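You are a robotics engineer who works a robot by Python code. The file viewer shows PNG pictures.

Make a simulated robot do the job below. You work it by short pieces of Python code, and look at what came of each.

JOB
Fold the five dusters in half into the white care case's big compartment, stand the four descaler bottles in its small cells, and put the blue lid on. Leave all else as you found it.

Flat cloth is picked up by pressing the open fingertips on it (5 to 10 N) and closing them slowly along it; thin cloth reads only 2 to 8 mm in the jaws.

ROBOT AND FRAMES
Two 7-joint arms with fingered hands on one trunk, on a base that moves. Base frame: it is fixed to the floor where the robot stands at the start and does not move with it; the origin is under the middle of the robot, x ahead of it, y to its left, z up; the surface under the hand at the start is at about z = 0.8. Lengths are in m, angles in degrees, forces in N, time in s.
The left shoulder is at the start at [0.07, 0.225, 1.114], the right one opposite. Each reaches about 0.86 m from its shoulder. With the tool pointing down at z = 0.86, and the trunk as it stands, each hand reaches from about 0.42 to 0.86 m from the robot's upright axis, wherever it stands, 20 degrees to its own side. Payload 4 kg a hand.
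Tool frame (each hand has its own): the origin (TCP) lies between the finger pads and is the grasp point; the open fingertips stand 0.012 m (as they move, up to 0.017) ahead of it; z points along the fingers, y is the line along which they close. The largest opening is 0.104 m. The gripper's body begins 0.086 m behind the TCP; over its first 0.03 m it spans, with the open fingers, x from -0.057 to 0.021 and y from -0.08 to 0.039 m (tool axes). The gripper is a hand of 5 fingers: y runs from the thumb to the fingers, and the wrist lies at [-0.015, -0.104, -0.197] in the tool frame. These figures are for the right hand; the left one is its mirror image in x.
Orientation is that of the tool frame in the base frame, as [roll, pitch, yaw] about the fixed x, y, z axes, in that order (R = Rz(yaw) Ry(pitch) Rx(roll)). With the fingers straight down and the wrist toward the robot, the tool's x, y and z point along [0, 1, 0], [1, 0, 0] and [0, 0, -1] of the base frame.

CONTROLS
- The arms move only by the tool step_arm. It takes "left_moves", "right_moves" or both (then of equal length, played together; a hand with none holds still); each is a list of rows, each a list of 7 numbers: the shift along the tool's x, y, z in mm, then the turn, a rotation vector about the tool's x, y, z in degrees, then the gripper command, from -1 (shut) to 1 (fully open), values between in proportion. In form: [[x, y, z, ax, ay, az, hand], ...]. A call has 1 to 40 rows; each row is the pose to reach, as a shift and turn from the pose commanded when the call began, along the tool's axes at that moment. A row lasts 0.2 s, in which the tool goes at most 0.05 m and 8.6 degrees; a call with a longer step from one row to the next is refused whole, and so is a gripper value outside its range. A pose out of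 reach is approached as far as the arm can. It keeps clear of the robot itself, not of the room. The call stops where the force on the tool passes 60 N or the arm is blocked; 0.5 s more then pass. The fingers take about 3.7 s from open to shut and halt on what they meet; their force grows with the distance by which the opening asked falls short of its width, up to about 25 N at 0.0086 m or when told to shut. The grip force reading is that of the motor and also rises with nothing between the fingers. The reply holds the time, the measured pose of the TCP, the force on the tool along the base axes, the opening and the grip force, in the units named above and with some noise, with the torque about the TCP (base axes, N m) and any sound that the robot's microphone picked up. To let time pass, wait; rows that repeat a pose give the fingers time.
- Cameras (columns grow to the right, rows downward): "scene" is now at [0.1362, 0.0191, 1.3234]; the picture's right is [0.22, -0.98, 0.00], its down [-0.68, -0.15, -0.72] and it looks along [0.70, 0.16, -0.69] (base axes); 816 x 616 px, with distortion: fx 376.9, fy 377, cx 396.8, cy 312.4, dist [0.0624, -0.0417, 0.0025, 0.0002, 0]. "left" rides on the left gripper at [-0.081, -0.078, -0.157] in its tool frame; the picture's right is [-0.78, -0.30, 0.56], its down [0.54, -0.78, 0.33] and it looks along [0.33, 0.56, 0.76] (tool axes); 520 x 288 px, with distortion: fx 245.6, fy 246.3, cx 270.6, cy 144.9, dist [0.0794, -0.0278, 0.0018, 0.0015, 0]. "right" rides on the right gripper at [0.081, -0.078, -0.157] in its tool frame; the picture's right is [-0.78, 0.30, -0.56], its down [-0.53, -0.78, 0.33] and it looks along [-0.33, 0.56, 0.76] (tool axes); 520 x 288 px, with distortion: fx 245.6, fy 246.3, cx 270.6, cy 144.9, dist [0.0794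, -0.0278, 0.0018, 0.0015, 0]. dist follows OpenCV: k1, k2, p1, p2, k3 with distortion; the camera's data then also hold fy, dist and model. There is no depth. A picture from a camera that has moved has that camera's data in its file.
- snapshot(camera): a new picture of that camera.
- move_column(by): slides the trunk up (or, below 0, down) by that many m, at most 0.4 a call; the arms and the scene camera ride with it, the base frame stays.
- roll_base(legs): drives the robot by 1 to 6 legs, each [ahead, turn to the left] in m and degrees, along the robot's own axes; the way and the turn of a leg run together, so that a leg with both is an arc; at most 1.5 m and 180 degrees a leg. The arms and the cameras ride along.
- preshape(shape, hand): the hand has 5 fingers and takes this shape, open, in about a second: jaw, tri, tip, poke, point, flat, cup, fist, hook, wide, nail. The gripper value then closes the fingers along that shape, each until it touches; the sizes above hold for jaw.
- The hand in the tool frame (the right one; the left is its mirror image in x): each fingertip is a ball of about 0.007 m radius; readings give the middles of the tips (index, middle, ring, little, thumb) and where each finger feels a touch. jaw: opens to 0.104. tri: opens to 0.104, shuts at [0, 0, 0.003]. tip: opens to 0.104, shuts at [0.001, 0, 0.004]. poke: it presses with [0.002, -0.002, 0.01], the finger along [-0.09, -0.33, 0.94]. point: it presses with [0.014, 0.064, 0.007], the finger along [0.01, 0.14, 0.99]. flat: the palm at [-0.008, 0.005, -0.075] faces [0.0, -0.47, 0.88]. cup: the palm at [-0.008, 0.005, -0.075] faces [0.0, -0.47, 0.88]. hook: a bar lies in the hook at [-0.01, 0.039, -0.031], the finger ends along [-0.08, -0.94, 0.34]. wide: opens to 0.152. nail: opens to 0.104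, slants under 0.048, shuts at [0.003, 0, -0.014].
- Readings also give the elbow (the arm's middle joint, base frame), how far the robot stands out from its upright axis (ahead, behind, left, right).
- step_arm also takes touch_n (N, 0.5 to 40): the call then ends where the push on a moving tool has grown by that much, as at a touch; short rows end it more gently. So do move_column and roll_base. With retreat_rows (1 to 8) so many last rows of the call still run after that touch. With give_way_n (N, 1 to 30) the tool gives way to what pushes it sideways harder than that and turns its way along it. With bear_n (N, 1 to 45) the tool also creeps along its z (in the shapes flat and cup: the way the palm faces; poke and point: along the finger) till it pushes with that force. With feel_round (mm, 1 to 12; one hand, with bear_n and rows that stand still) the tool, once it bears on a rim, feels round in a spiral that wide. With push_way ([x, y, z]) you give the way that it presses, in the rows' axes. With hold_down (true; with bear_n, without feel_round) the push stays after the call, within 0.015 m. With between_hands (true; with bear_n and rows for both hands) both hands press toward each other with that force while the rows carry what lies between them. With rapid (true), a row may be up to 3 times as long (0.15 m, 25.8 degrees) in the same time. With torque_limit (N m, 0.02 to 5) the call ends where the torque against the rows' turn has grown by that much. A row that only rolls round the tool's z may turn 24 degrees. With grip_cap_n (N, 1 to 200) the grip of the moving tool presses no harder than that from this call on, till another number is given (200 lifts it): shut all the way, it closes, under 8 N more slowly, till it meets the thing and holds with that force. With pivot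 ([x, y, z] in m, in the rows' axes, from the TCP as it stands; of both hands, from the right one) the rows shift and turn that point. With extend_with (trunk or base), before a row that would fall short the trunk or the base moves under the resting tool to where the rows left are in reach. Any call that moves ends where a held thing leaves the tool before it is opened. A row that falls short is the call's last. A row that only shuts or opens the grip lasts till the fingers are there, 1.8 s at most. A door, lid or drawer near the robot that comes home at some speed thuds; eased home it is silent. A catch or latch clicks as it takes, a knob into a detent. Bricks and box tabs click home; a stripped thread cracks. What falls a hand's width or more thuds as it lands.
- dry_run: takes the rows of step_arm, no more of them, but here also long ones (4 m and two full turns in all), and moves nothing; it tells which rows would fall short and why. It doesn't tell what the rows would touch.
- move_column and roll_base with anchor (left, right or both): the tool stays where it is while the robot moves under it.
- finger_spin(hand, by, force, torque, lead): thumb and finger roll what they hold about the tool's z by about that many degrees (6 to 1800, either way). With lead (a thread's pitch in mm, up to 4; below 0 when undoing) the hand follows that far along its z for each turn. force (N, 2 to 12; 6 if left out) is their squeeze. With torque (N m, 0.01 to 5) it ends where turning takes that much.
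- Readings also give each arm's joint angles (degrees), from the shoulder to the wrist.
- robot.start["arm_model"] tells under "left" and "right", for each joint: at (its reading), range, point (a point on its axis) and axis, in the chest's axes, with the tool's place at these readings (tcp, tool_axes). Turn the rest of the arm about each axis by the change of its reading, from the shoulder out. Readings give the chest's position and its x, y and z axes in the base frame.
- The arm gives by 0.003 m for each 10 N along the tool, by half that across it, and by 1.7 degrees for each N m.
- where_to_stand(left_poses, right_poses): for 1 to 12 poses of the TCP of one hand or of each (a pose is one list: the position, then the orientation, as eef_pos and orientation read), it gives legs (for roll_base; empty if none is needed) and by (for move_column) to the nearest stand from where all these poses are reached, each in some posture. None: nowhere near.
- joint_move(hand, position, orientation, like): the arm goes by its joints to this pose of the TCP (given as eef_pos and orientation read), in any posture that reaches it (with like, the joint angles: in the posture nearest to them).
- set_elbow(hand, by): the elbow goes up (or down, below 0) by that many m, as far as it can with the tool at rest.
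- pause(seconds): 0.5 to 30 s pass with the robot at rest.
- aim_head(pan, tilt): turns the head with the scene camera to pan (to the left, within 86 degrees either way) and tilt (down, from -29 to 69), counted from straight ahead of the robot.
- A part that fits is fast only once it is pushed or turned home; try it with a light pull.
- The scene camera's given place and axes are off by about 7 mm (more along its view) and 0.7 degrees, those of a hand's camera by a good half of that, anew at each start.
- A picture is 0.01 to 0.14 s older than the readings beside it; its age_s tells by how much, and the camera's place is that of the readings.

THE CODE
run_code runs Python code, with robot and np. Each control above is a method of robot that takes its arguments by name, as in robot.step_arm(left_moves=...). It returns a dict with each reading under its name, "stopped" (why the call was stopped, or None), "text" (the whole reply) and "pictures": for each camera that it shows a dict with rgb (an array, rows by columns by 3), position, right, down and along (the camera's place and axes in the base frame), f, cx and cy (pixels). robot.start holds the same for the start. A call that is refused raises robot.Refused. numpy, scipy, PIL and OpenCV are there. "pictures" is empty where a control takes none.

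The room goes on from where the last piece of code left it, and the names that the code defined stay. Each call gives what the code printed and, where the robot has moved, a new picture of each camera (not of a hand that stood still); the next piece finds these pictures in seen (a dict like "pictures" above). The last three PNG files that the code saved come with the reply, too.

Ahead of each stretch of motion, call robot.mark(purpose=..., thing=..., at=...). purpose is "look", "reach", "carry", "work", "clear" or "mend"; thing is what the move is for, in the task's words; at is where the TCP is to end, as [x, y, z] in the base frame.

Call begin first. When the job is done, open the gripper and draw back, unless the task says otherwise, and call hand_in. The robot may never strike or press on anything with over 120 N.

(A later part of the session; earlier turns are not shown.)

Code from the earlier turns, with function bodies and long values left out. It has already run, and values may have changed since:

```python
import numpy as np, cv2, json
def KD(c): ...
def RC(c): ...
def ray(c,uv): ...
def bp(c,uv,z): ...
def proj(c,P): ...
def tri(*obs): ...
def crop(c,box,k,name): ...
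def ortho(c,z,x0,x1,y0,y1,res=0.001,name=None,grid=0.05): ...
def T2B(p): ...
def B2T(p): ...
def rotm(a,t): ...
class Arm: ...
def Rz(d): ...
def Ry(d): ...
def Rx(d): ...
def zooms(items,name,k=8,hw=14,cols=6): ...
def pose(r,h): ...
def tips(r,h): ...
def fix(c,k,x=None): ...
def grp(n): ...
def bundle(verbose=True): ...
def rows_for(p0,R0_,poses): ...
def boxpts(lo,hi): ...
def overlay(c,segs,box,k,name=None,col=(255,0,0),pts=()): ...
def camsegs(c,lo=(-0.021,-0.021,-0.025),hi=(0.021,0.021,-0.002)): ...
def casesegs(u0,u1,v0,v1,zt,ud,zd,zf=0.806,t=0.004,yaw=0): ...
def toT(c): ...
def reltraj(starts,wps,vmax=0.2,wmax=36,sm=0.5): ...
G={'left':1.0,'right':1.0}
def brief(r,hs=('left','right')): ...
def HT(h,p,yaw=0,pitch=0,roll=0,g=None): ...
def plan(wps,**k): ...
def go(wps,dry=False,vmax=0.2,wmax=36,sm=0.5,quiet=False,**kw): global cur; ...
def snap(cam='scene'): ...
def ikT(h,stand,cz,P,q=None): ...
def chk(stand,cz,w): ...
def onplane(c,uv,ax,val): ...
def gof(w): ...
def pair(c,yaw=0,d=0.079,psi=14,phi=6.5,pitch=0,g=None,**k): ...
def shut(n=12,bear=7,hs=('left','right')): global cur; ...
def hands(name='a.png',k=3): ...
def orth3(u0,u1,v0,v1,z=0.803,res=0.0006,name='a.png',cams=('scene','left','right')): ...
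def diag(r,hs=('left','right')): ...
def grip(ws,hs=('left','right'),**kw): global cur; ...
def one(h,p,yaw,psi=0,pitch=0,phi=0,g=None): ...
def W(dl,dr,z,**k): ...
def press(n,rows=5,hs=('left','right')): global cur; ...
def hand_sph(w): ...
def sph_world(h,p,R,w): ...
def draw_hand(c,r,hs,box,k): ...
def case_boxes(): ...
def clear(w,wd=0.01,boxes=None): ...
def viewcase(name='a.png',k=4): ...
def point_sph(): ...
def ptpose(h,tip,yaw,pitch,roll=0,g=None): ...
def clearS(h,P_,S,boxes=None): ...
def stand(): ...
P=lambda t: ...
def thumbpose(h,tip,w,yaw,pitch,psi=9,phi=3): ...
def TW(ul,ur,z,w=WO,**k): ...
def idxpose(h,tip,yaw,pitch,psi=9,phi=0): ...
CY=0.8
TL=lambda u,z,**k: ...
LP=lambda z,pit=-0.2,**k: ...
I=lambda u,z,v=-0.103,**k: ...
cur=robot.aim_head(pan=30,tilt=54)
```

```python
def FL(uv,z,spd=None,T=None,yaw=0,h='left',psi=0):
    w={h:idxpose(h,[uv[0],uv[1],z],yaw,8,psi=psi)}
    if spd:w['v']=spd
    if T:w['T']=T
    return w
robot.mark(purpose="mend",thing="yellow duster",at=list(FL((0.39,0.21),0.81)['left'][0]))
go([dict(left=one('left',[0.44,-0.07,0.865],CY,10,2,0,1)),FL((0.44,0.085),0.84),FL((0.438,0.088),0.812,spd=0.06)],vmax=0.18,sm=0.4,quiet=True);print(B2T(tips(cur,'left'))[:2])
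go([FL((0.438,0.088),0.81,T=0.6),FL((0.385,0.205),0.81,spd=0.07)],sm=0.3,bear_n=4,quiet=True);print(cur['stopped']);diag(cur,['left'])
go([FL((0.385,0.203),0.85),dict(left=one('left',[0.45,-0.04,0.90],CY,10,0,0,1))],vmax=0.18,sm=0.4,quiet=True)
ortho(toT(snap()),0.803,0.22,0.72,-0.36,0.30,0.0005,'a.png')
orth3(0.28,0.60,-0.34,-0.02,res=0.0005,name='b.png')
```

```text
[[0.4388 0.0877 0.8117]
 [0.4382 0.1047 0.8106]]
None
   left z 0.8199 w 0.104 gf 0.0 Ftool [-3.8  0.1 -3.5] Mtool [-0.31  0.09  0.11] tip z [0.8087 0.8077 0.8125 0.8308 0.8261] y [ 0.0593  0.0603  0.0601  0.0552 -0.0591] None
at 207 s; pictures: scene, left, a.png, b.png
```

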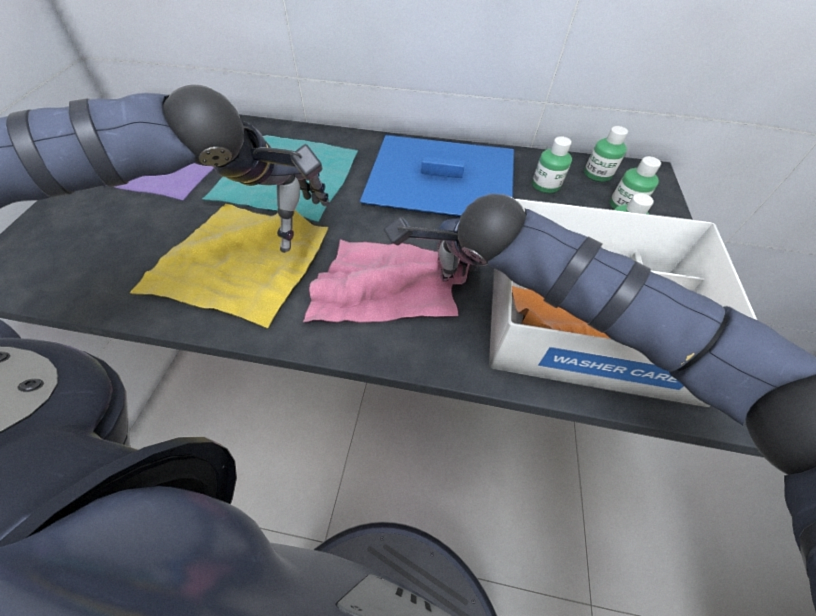

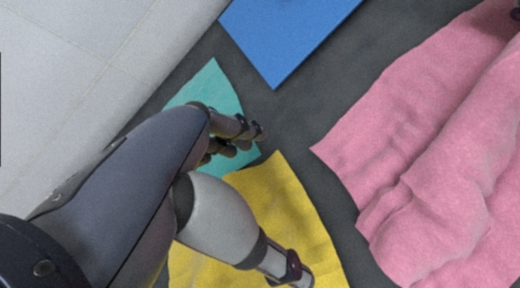

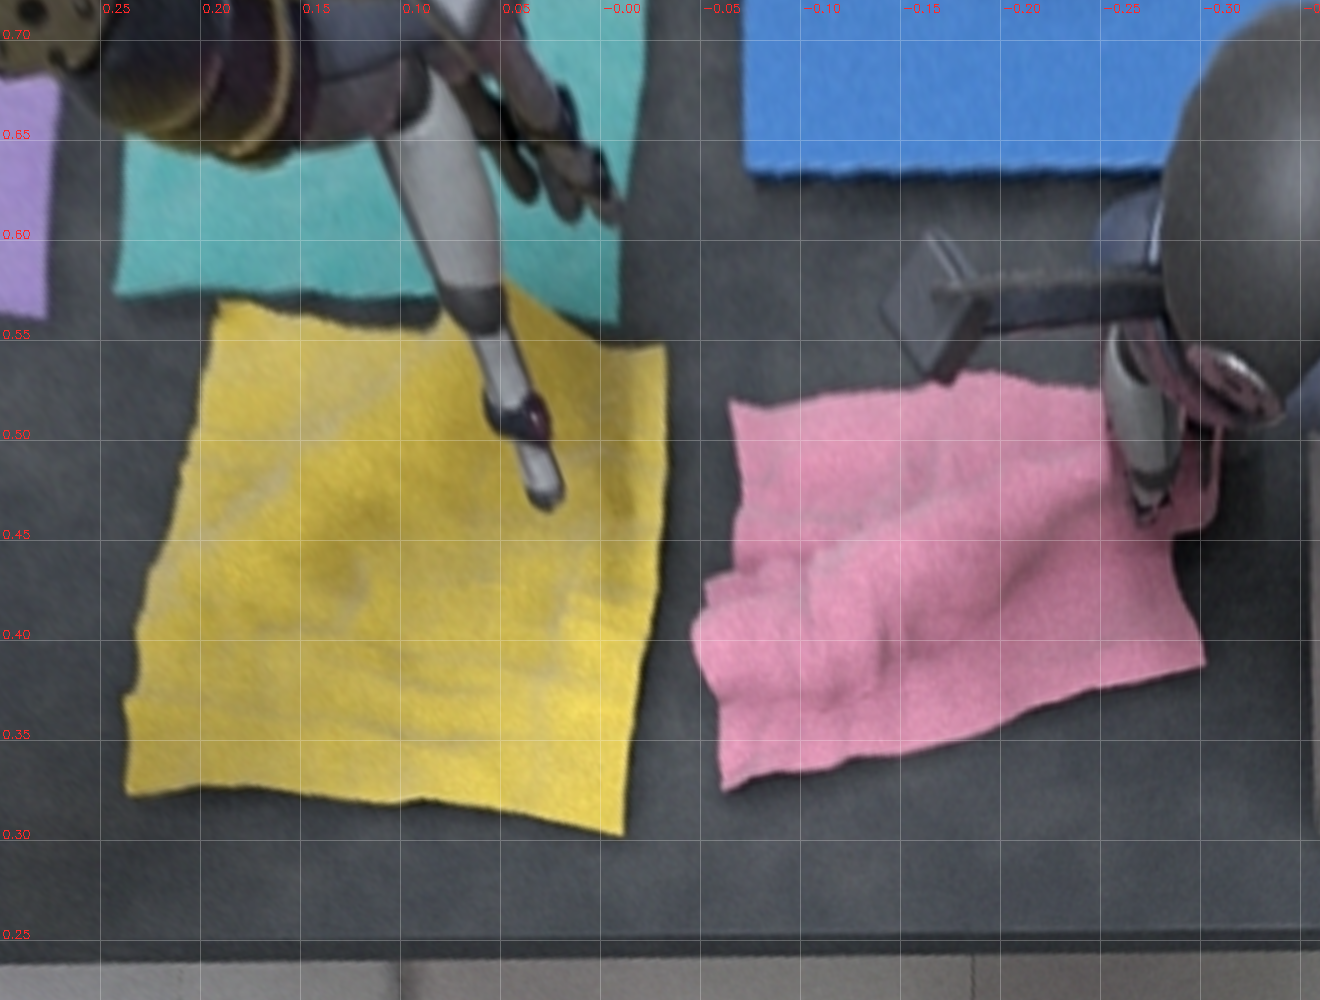

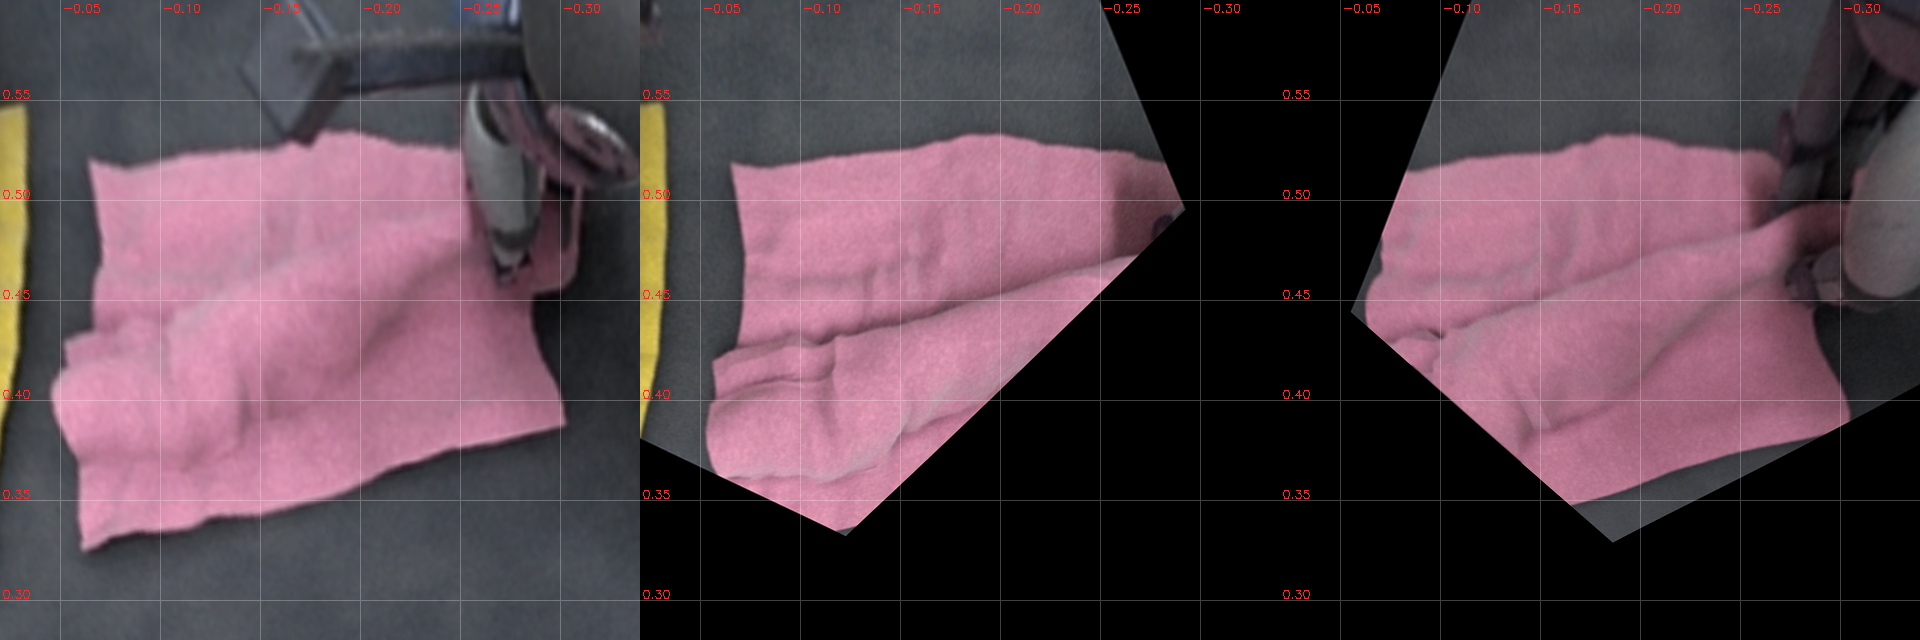

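```python
robot.mark(purpose="mend",thing="pink duster",at=list(T2B([0.46,-0.093,0.811])))
F2=lambda uv,z,**k:FL(uv,z,yaw=CY,psi=12,**k)
print(clear({**F2((0.495,-0.105),0.81),'right':pose(cur,'right')},0.1),clear({**F2((0.55,-0.102),0.81),'right':pose(cur,'right')},0.1))
go([F2((0.495,-0.103),0.84),F2((0.495,-0.105),0.812,spd=0.06)],vmax=0.15,sm=0.4,quiet=True);print(B2T(tips(cur,'left'))[:2])
go([F2((0.495,-0.105),0.81,T=0.6),F2((0.553,-0.101),0.81,spd=0.05)],sm=0.3,bear_n=4,quiet=True);print(cur['stopped']);diag(cur,['left'])
go([F2((0.551,-0.101),0.835),dict(left=one('left',[0.46,-0.09,0.84],CY,13,-1,2,1))],vmax=0.1,sm=0.3,quiet=True)
orth3(0.28,0.60,-0.34,-0.02,res=0.0005,name='b.png')
```

```text
{'near': 67, 'far': 51, 'R': 311, 'L': 23, 'div': 37, 'floor': 51, 'hands': 17} {'near': 67, 'far': 51, 'R': 311, 'L': 23, 'div': 37, 'floor': 51, 'hands': 53}
[[ 0.4957 -0.1059  0.8114]
 [ 0.4983 -0.089   0.8105]]
None
   left z 0.8195 w 0.104 gf 0.0 Ftool [-1.8 -4.3 -3.3] Mtool [-0.5  -0.2   0.06] tip z [0.809  0.8081 0.8117 0.8294 0.8252] y [ 0.0593  0.0628  0.0601  0.0552 -0.0591] None
at 213 s; pictures: scene, left, b.png
```

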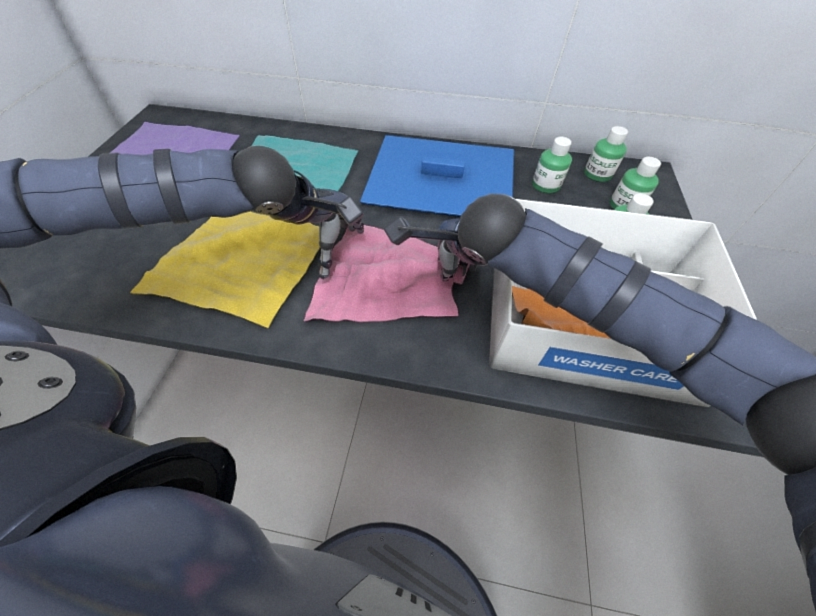

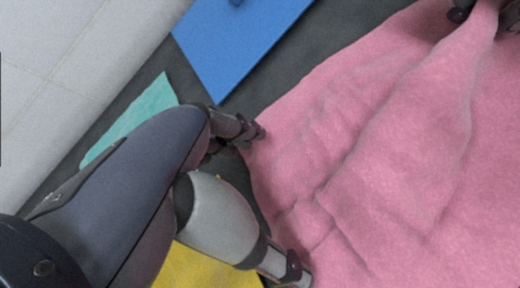

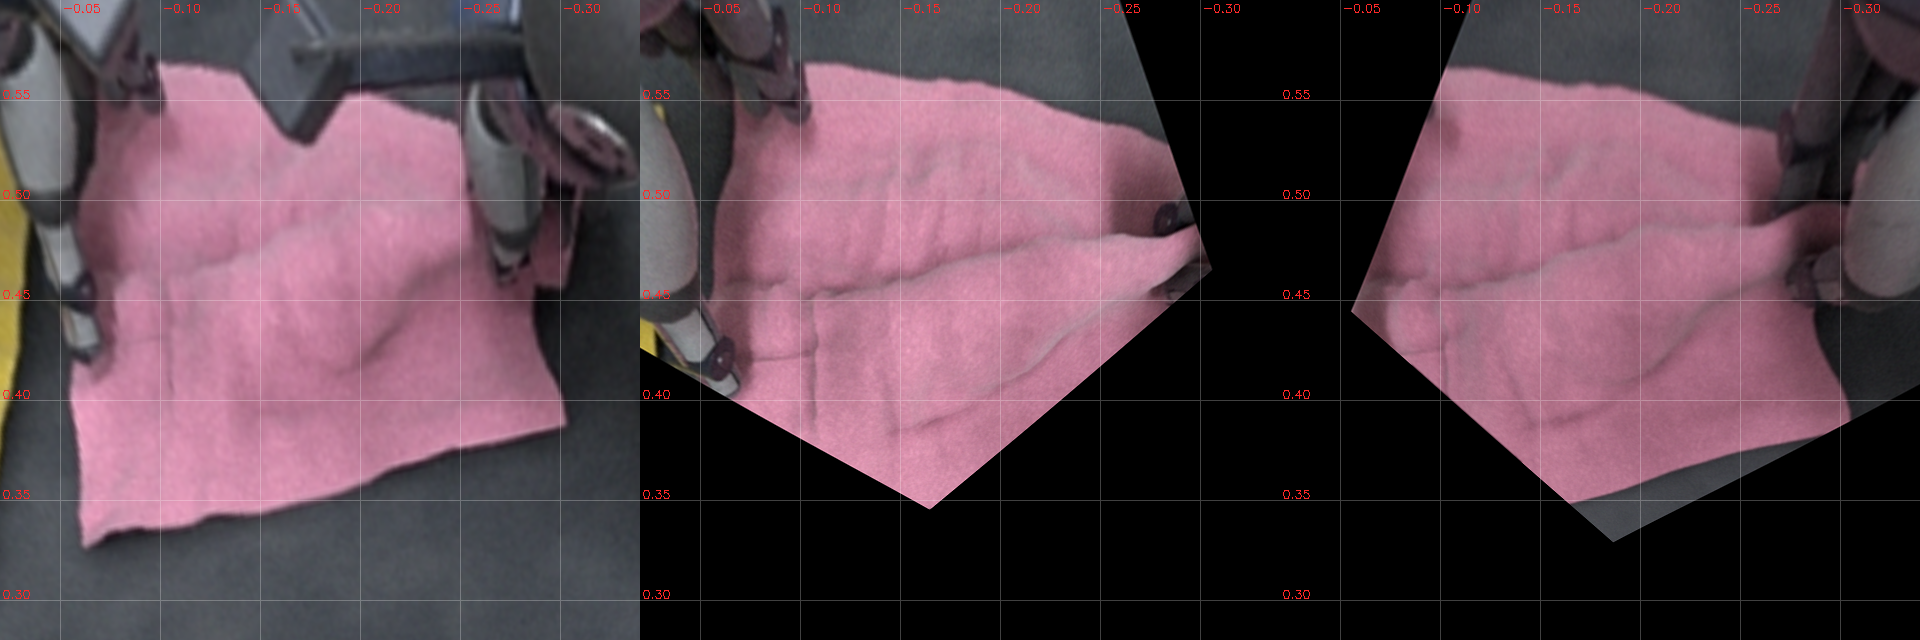

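```python
LP=lambda z,pit=-1.0,u=0.468,**k:dict(left=one('left',[u,-0.093,z],CY,12,pit,2,1),**k)
print(clear({**LP(0.811),'right':pose(cur,'right')}))
go([LP(0.818)],sm=0.3,vmax=0.08,quiet=True)
go([LP(0.811,T=0.3),LP(0.811,T=1.2)],sm=0.2,bear_n=7,quiet=True);print(cur['stopped']);diag(cur)
grip([0.098,0.092,0.086,0.08,0.074],hs=['left'])
hands('b.png',k=2)
orth3(0.28,0.60,-0.34,-0.02,res=0.0005)
```

```text
{'near': 67, 'far': 62, 'R': 311, 'L': 22, 'div': 34, 'floor': 44, 'hands': 18}
None
   left z 0.8109 w 0.104 gf 0.1 Ftool [ 2.6 -0.1 -7.3] Mtool [-0.13 -0.23 -0.06] tip z [0.8091 0.808  0.812  0.829  0.8074] y [ 0.0593  0.0593  0.0601  0.0552 -0.0597] None
   right z 0.8306 w 0.006 gf 11.9 Ftool [-0.8  0.8 -0.2] Mtool [ 0.07  0.15 -0.18] tip z [0.8273 0.8277 0.8295 0.8418 0.8288] y [ 0.0109  0.0096  0.0058  0.008  -0.0017] None
217.7 None
   left z 0.8115 w 0.034 gf 5.0 Ftool [-0.7  4.  -6.6] Mtool [-0.31  0.13  0.01] tip z [0.8093 0.8084 0.811  0.8217 0.8121] y [ 0.0183  0.029   0.028   0.0291 -0.0099] None
at 218 s; pictures: scene, left, b.png, a.png
```

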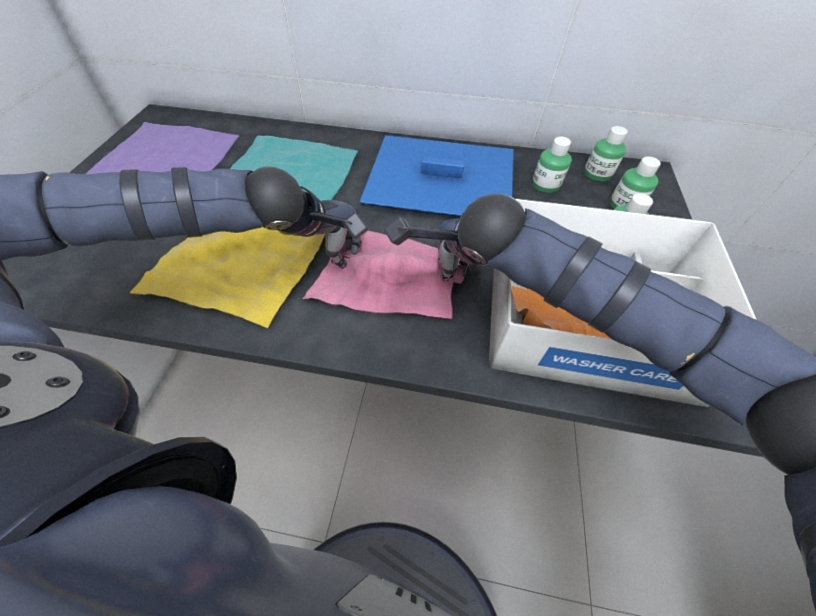

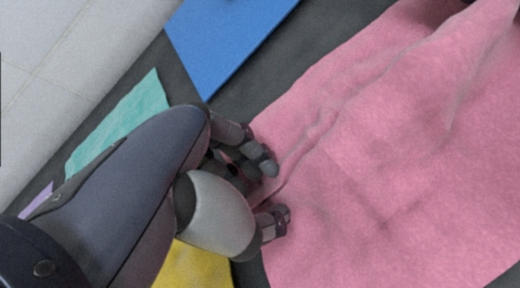

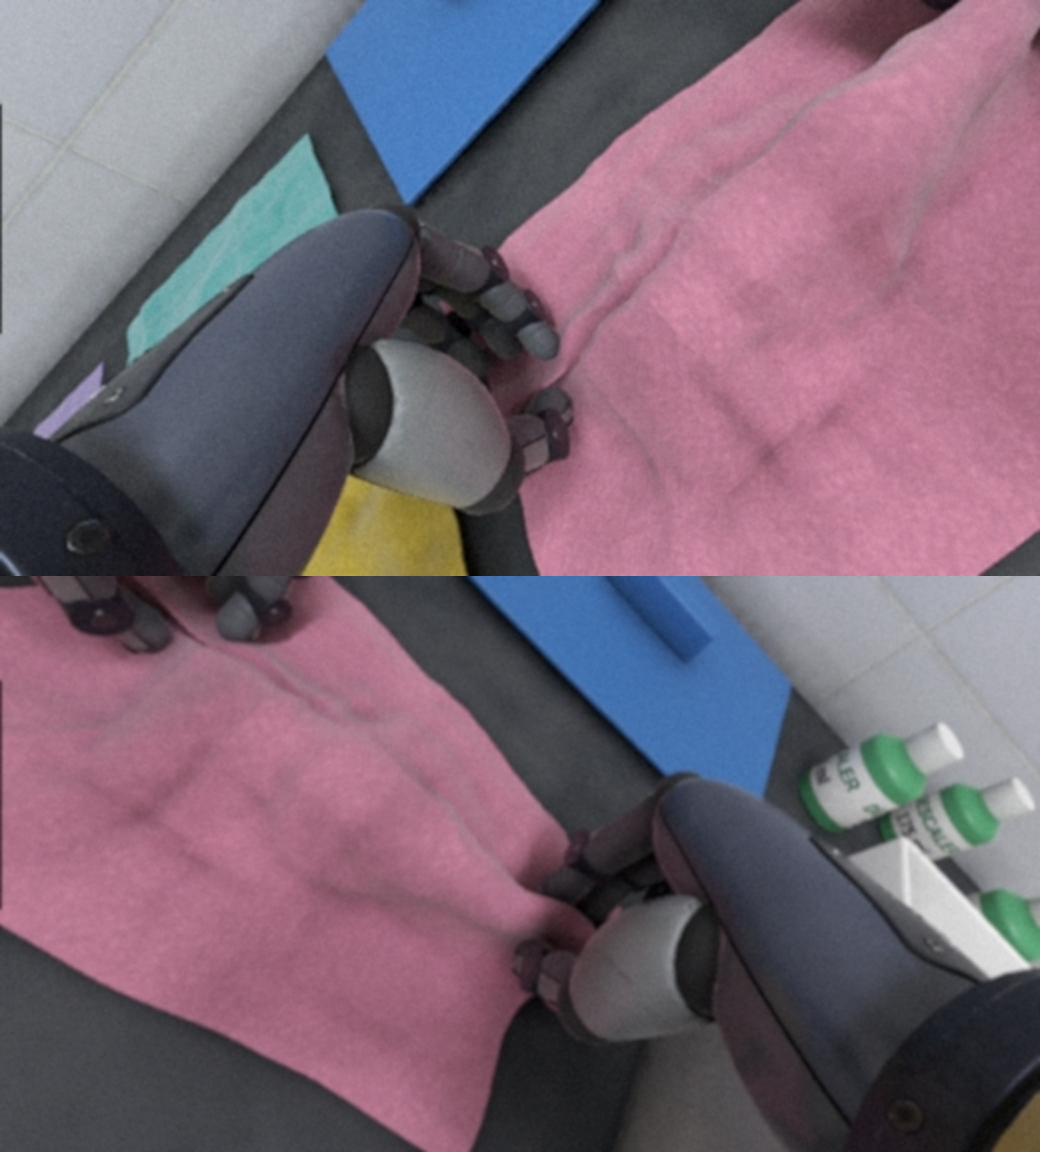

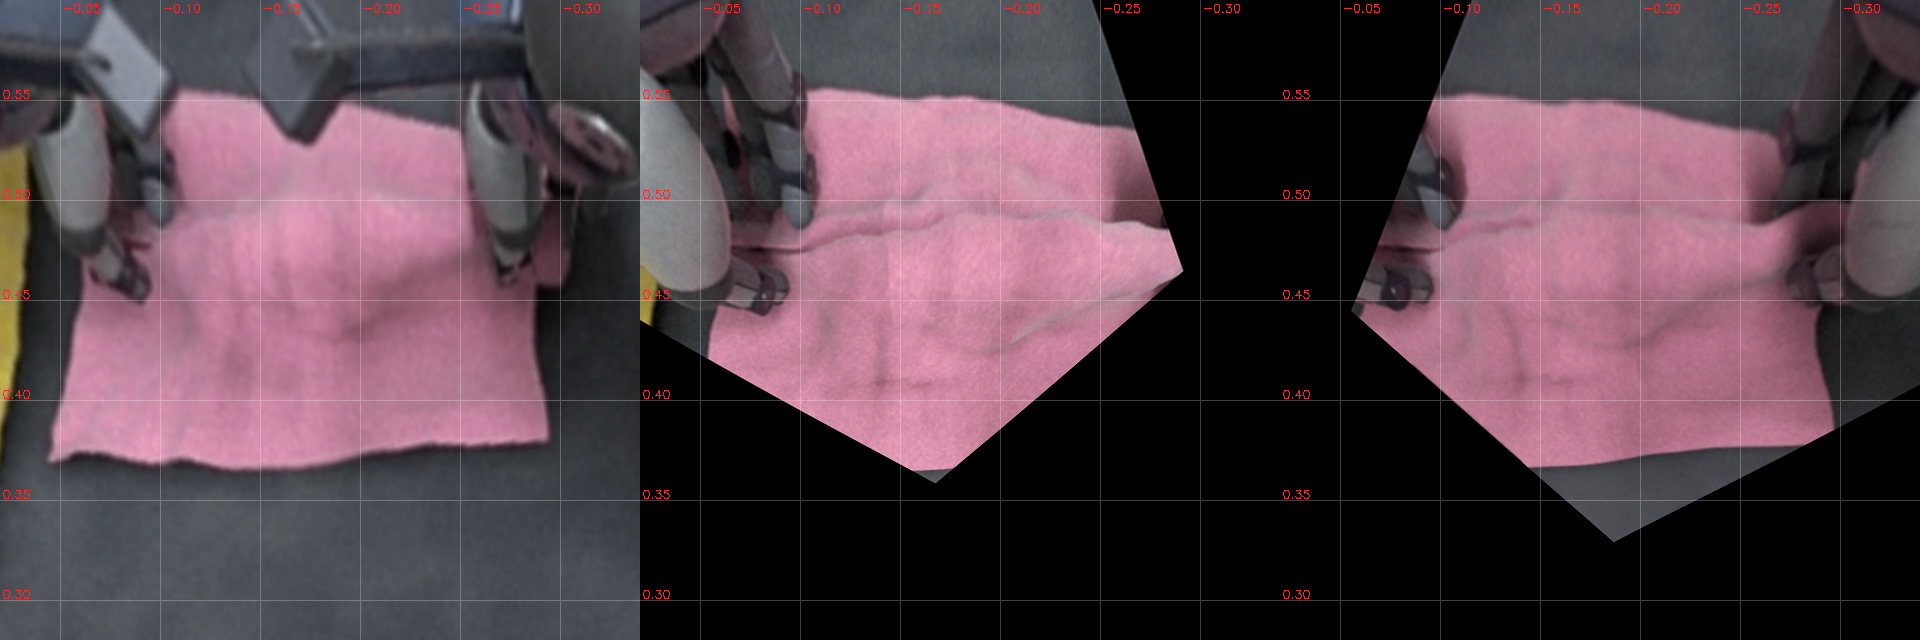

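```python
def fpose(h,tip,w,yaw,pitch,psi=12,phi=0):
    P=one(h,[0,0,0],yaw,psi,pitch,phi);o=np.array([-0.006 if h=='left' else 0.006,w/2+0.0075,0.004])
    return (T2B(tip)-P[1]@o,P[1],gof(w))
def FW(u,vv,z,w=0.062,pit=9,**k): return dict(left=fpose('left',[u,vv,z],w,CY,pit),**k)
G['left']=gof(0.04)
print(clear({**FW(0.492,-0.103,0.81),'right':pose(cur,'right')},0.06))
go([FW(0.492,-0.103,0.813,T=1.3)],sm=0.3,quiet=True);print(cur['stopped']);diag(cur,['left'])
go([FW(0.492,-0.103,0.8095,T=0.6),FW(0.562,-0.101,0.8095,v=0.05)],sm=0.3,bear_n=4,quiet=True);print(cur['stopped']);diag(cur,['left']);print(B2T(tips(cur,'left'))[[0,1,4]])
orth3(0.32,0.64,-0.34,-0.02,res=0.0005,name='b.png')
```

```text
{'near': 67, 'far': 55, 'R': 310, 'L': 21, 'div': 34, 'floor': 47, 'hands': 27}
None
   left z 0.8191 w 0.0616 gf 0.1 Ftool [-1.1  1.8 -0. ] Mtool [-0.09  0.08 -0.05] tip z [0.8096 0.8084 0.8122 0.8237 0.822 ] y [ 0.0382  0.0392  0.0376  0.0399 -0.0387] None
None
   left z 0.8179 w 0.0616 gf 0.1 Ftool [-3.3 -7.  -6.9] Mtool [-0.22 -0.03  0.1 ] tip z [0.8096 0.8081 0.8111 0.8227 0.8207] y [ 0.0408  0.0369  0.0376  0.0399 -0.0387] None
[[ 0.5613 -0.1022  0.8096]
 [ 0.5605 -0.0852  0.8081]
 [ 0.4854 -0.0807  0.8207]]
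at 223 s; pictures: scene, left, b.png
```

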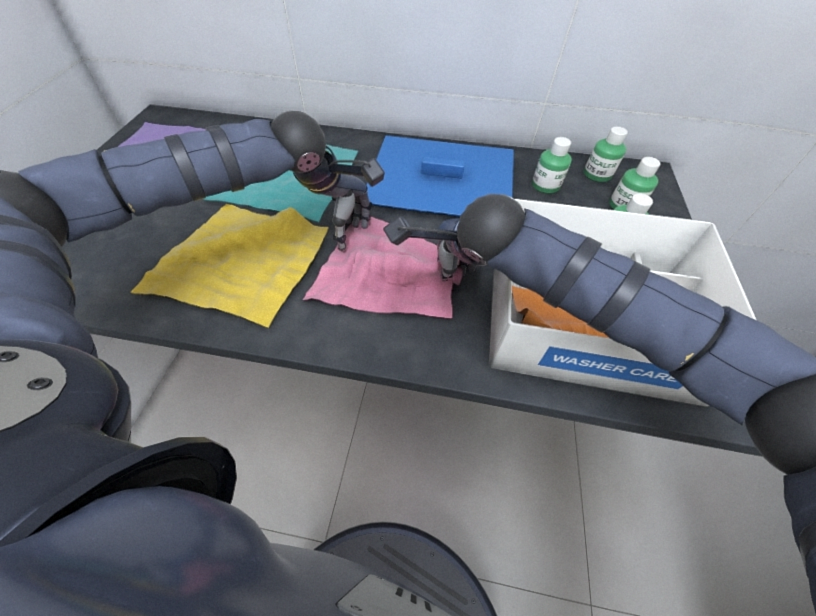

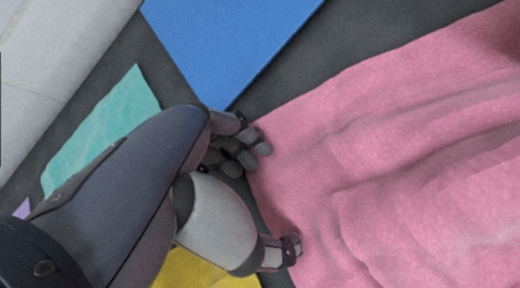

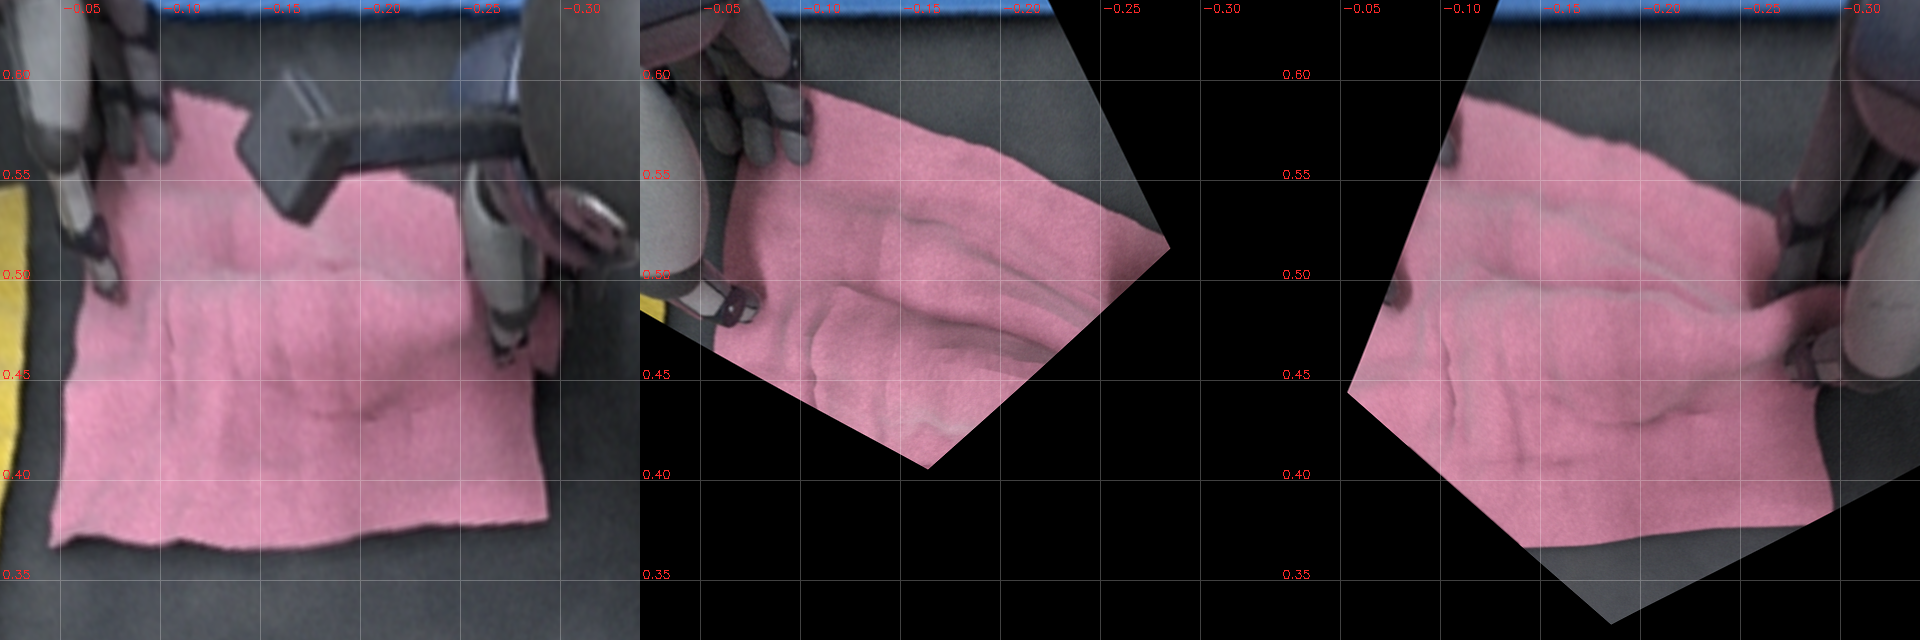

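```python
go([FW(0.56,-0.101,0.822,T=0.5),FW(0.527,-0.103,0.822,w=0.104,pit=8,T=1.6),FW(0.527,-0.103,0.812,w=0.104,pit=8,v=0.05)],sm=0.3,quiet=True);print(cur['stopped']);diag(cur,['left'])
go([FW(0.527,-0.103,0.81,w=0.104,pit=8,T=0.6),FW(0.478,-0.103,0.81,w=0.104,pit=8,v=0.04)],sm=0.3,bear_n=4,quiet=True);print(cur['stopped']);diag(cur,['left']);print(B2T(tips(cur,'left'))[[0,1,4]])
orth3(0.32,0.64,-0.34,-0.02,res=0.0005,name='b.png');hands('a.png',k=2)
```

```text
None
   left z 0.8207 w 0.1012 gf 0.1 Ftool [ 0.4  0.  -1. ] Mtool [ 0.01 -0.25 -0.02] tip z [0.809  0.8079 0.8112 0.8289 0.8269] y [ 0.0546  0.0583  0.0597  0.0543 -0.06  ] None
None
   left z 0.8203 w 0.1028 gf 0.1 Ftool [ 0.7  2.7 -4.1] Mtool [ 0.07 -0.13  0.07] tip z [0.8095 0.8077 0.8107 0.8282 0.8262] y [ 0.0588  0.0574  0.0597  0.0543 -0.06  ] None
[[ 0.4771 -0.1031  0.8095]
 [ 0.4787 -0.086   0.8077]
 [ 0.3629 -0.0739  0.8262]]
at 229 s; pictures: scene, left, b.png, a.png
```

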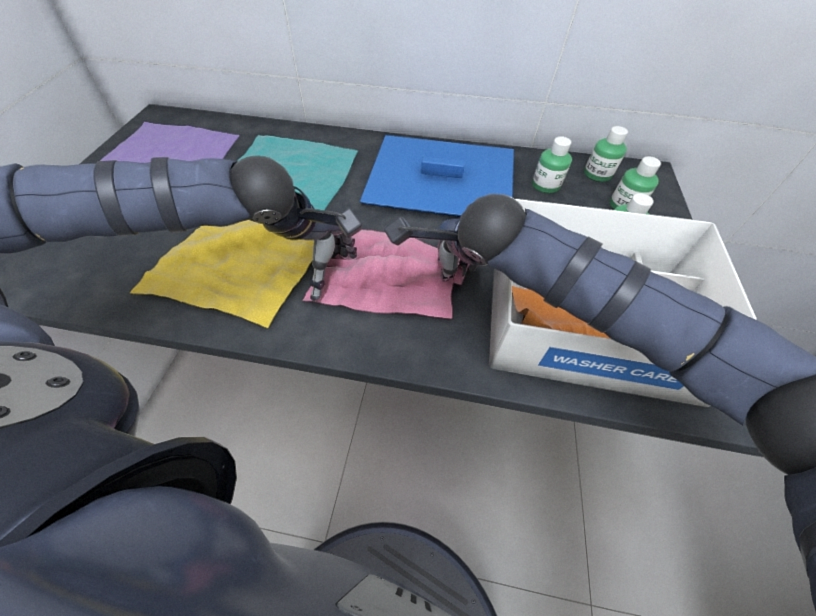

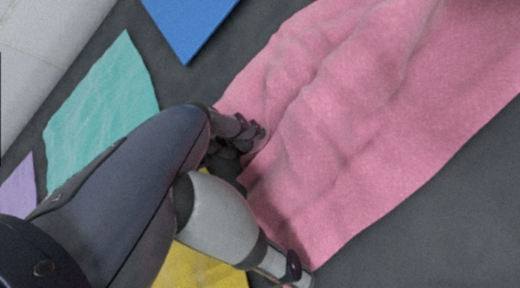

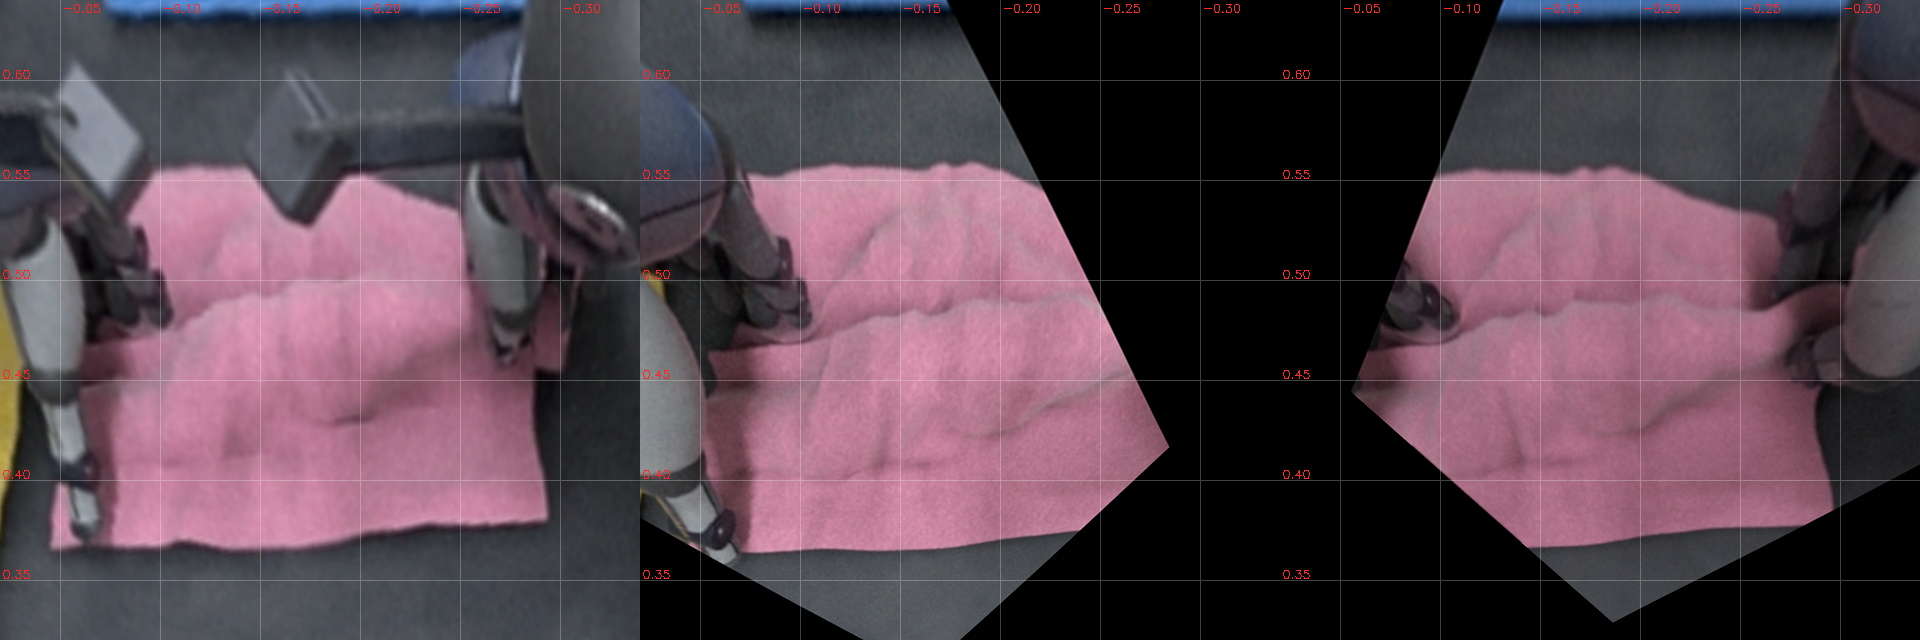

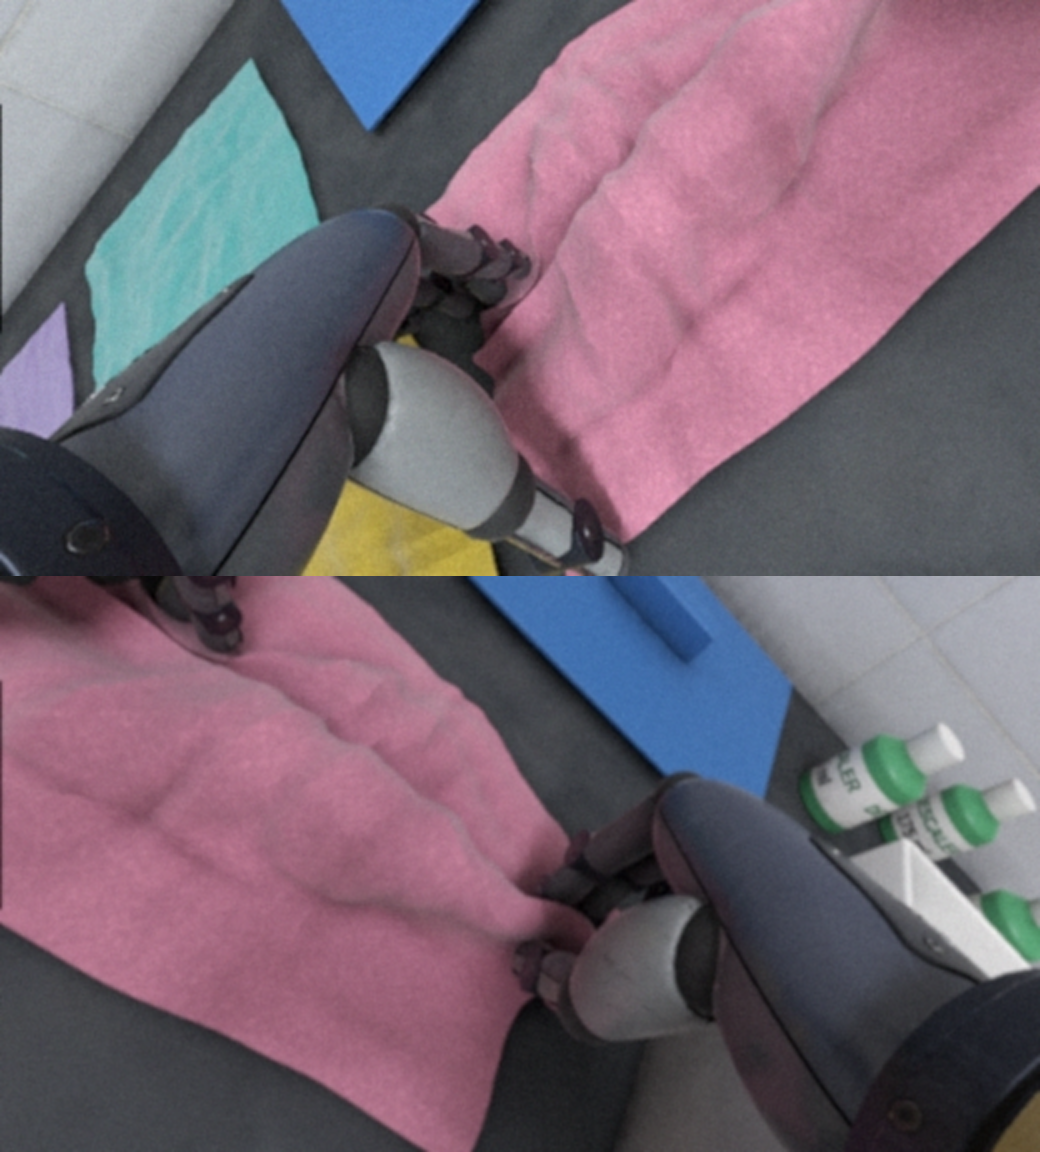

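```python
go([dict(right=one('right',[0.455,-0.276,0.885],CY,18,-1,0))],vmax=0.06,sm=0.3,quiet=True);print(cur['stopped']);diag(cur)
orth3(0.32,0.64,-0.34,-0.02,res=0.0005,name='b.png');hands('a.png',k=2)
crop(snap(),(270,170,500,340),6,'c.png')
```

```text
None
   left z 0.8207 w 0.1036 gf 0.1 Ftool [ 0.3 -0.4 -4.8] Mtool [ 0.09 -0.11  0.03] tip z [0.8098 0.8081 0.8109 0.8301 0.8267] y [ 0.0588  0.0583  0.0597  0.0538 -0.06  ] None
   right z 0.8850 w 0.006 gf 11.9 Ftool [ 0.6 -2.   1.6] Mtool [-0.36 -0.01 -0.04] tip z [0.8814 0.8834 0.8848 0.8977 0.8832] y [ 0.0107  0.0094  0.0058  0.008  -0.0017] None
at 231 s; pictures: scene, right, b.png, a.png, c.png
```

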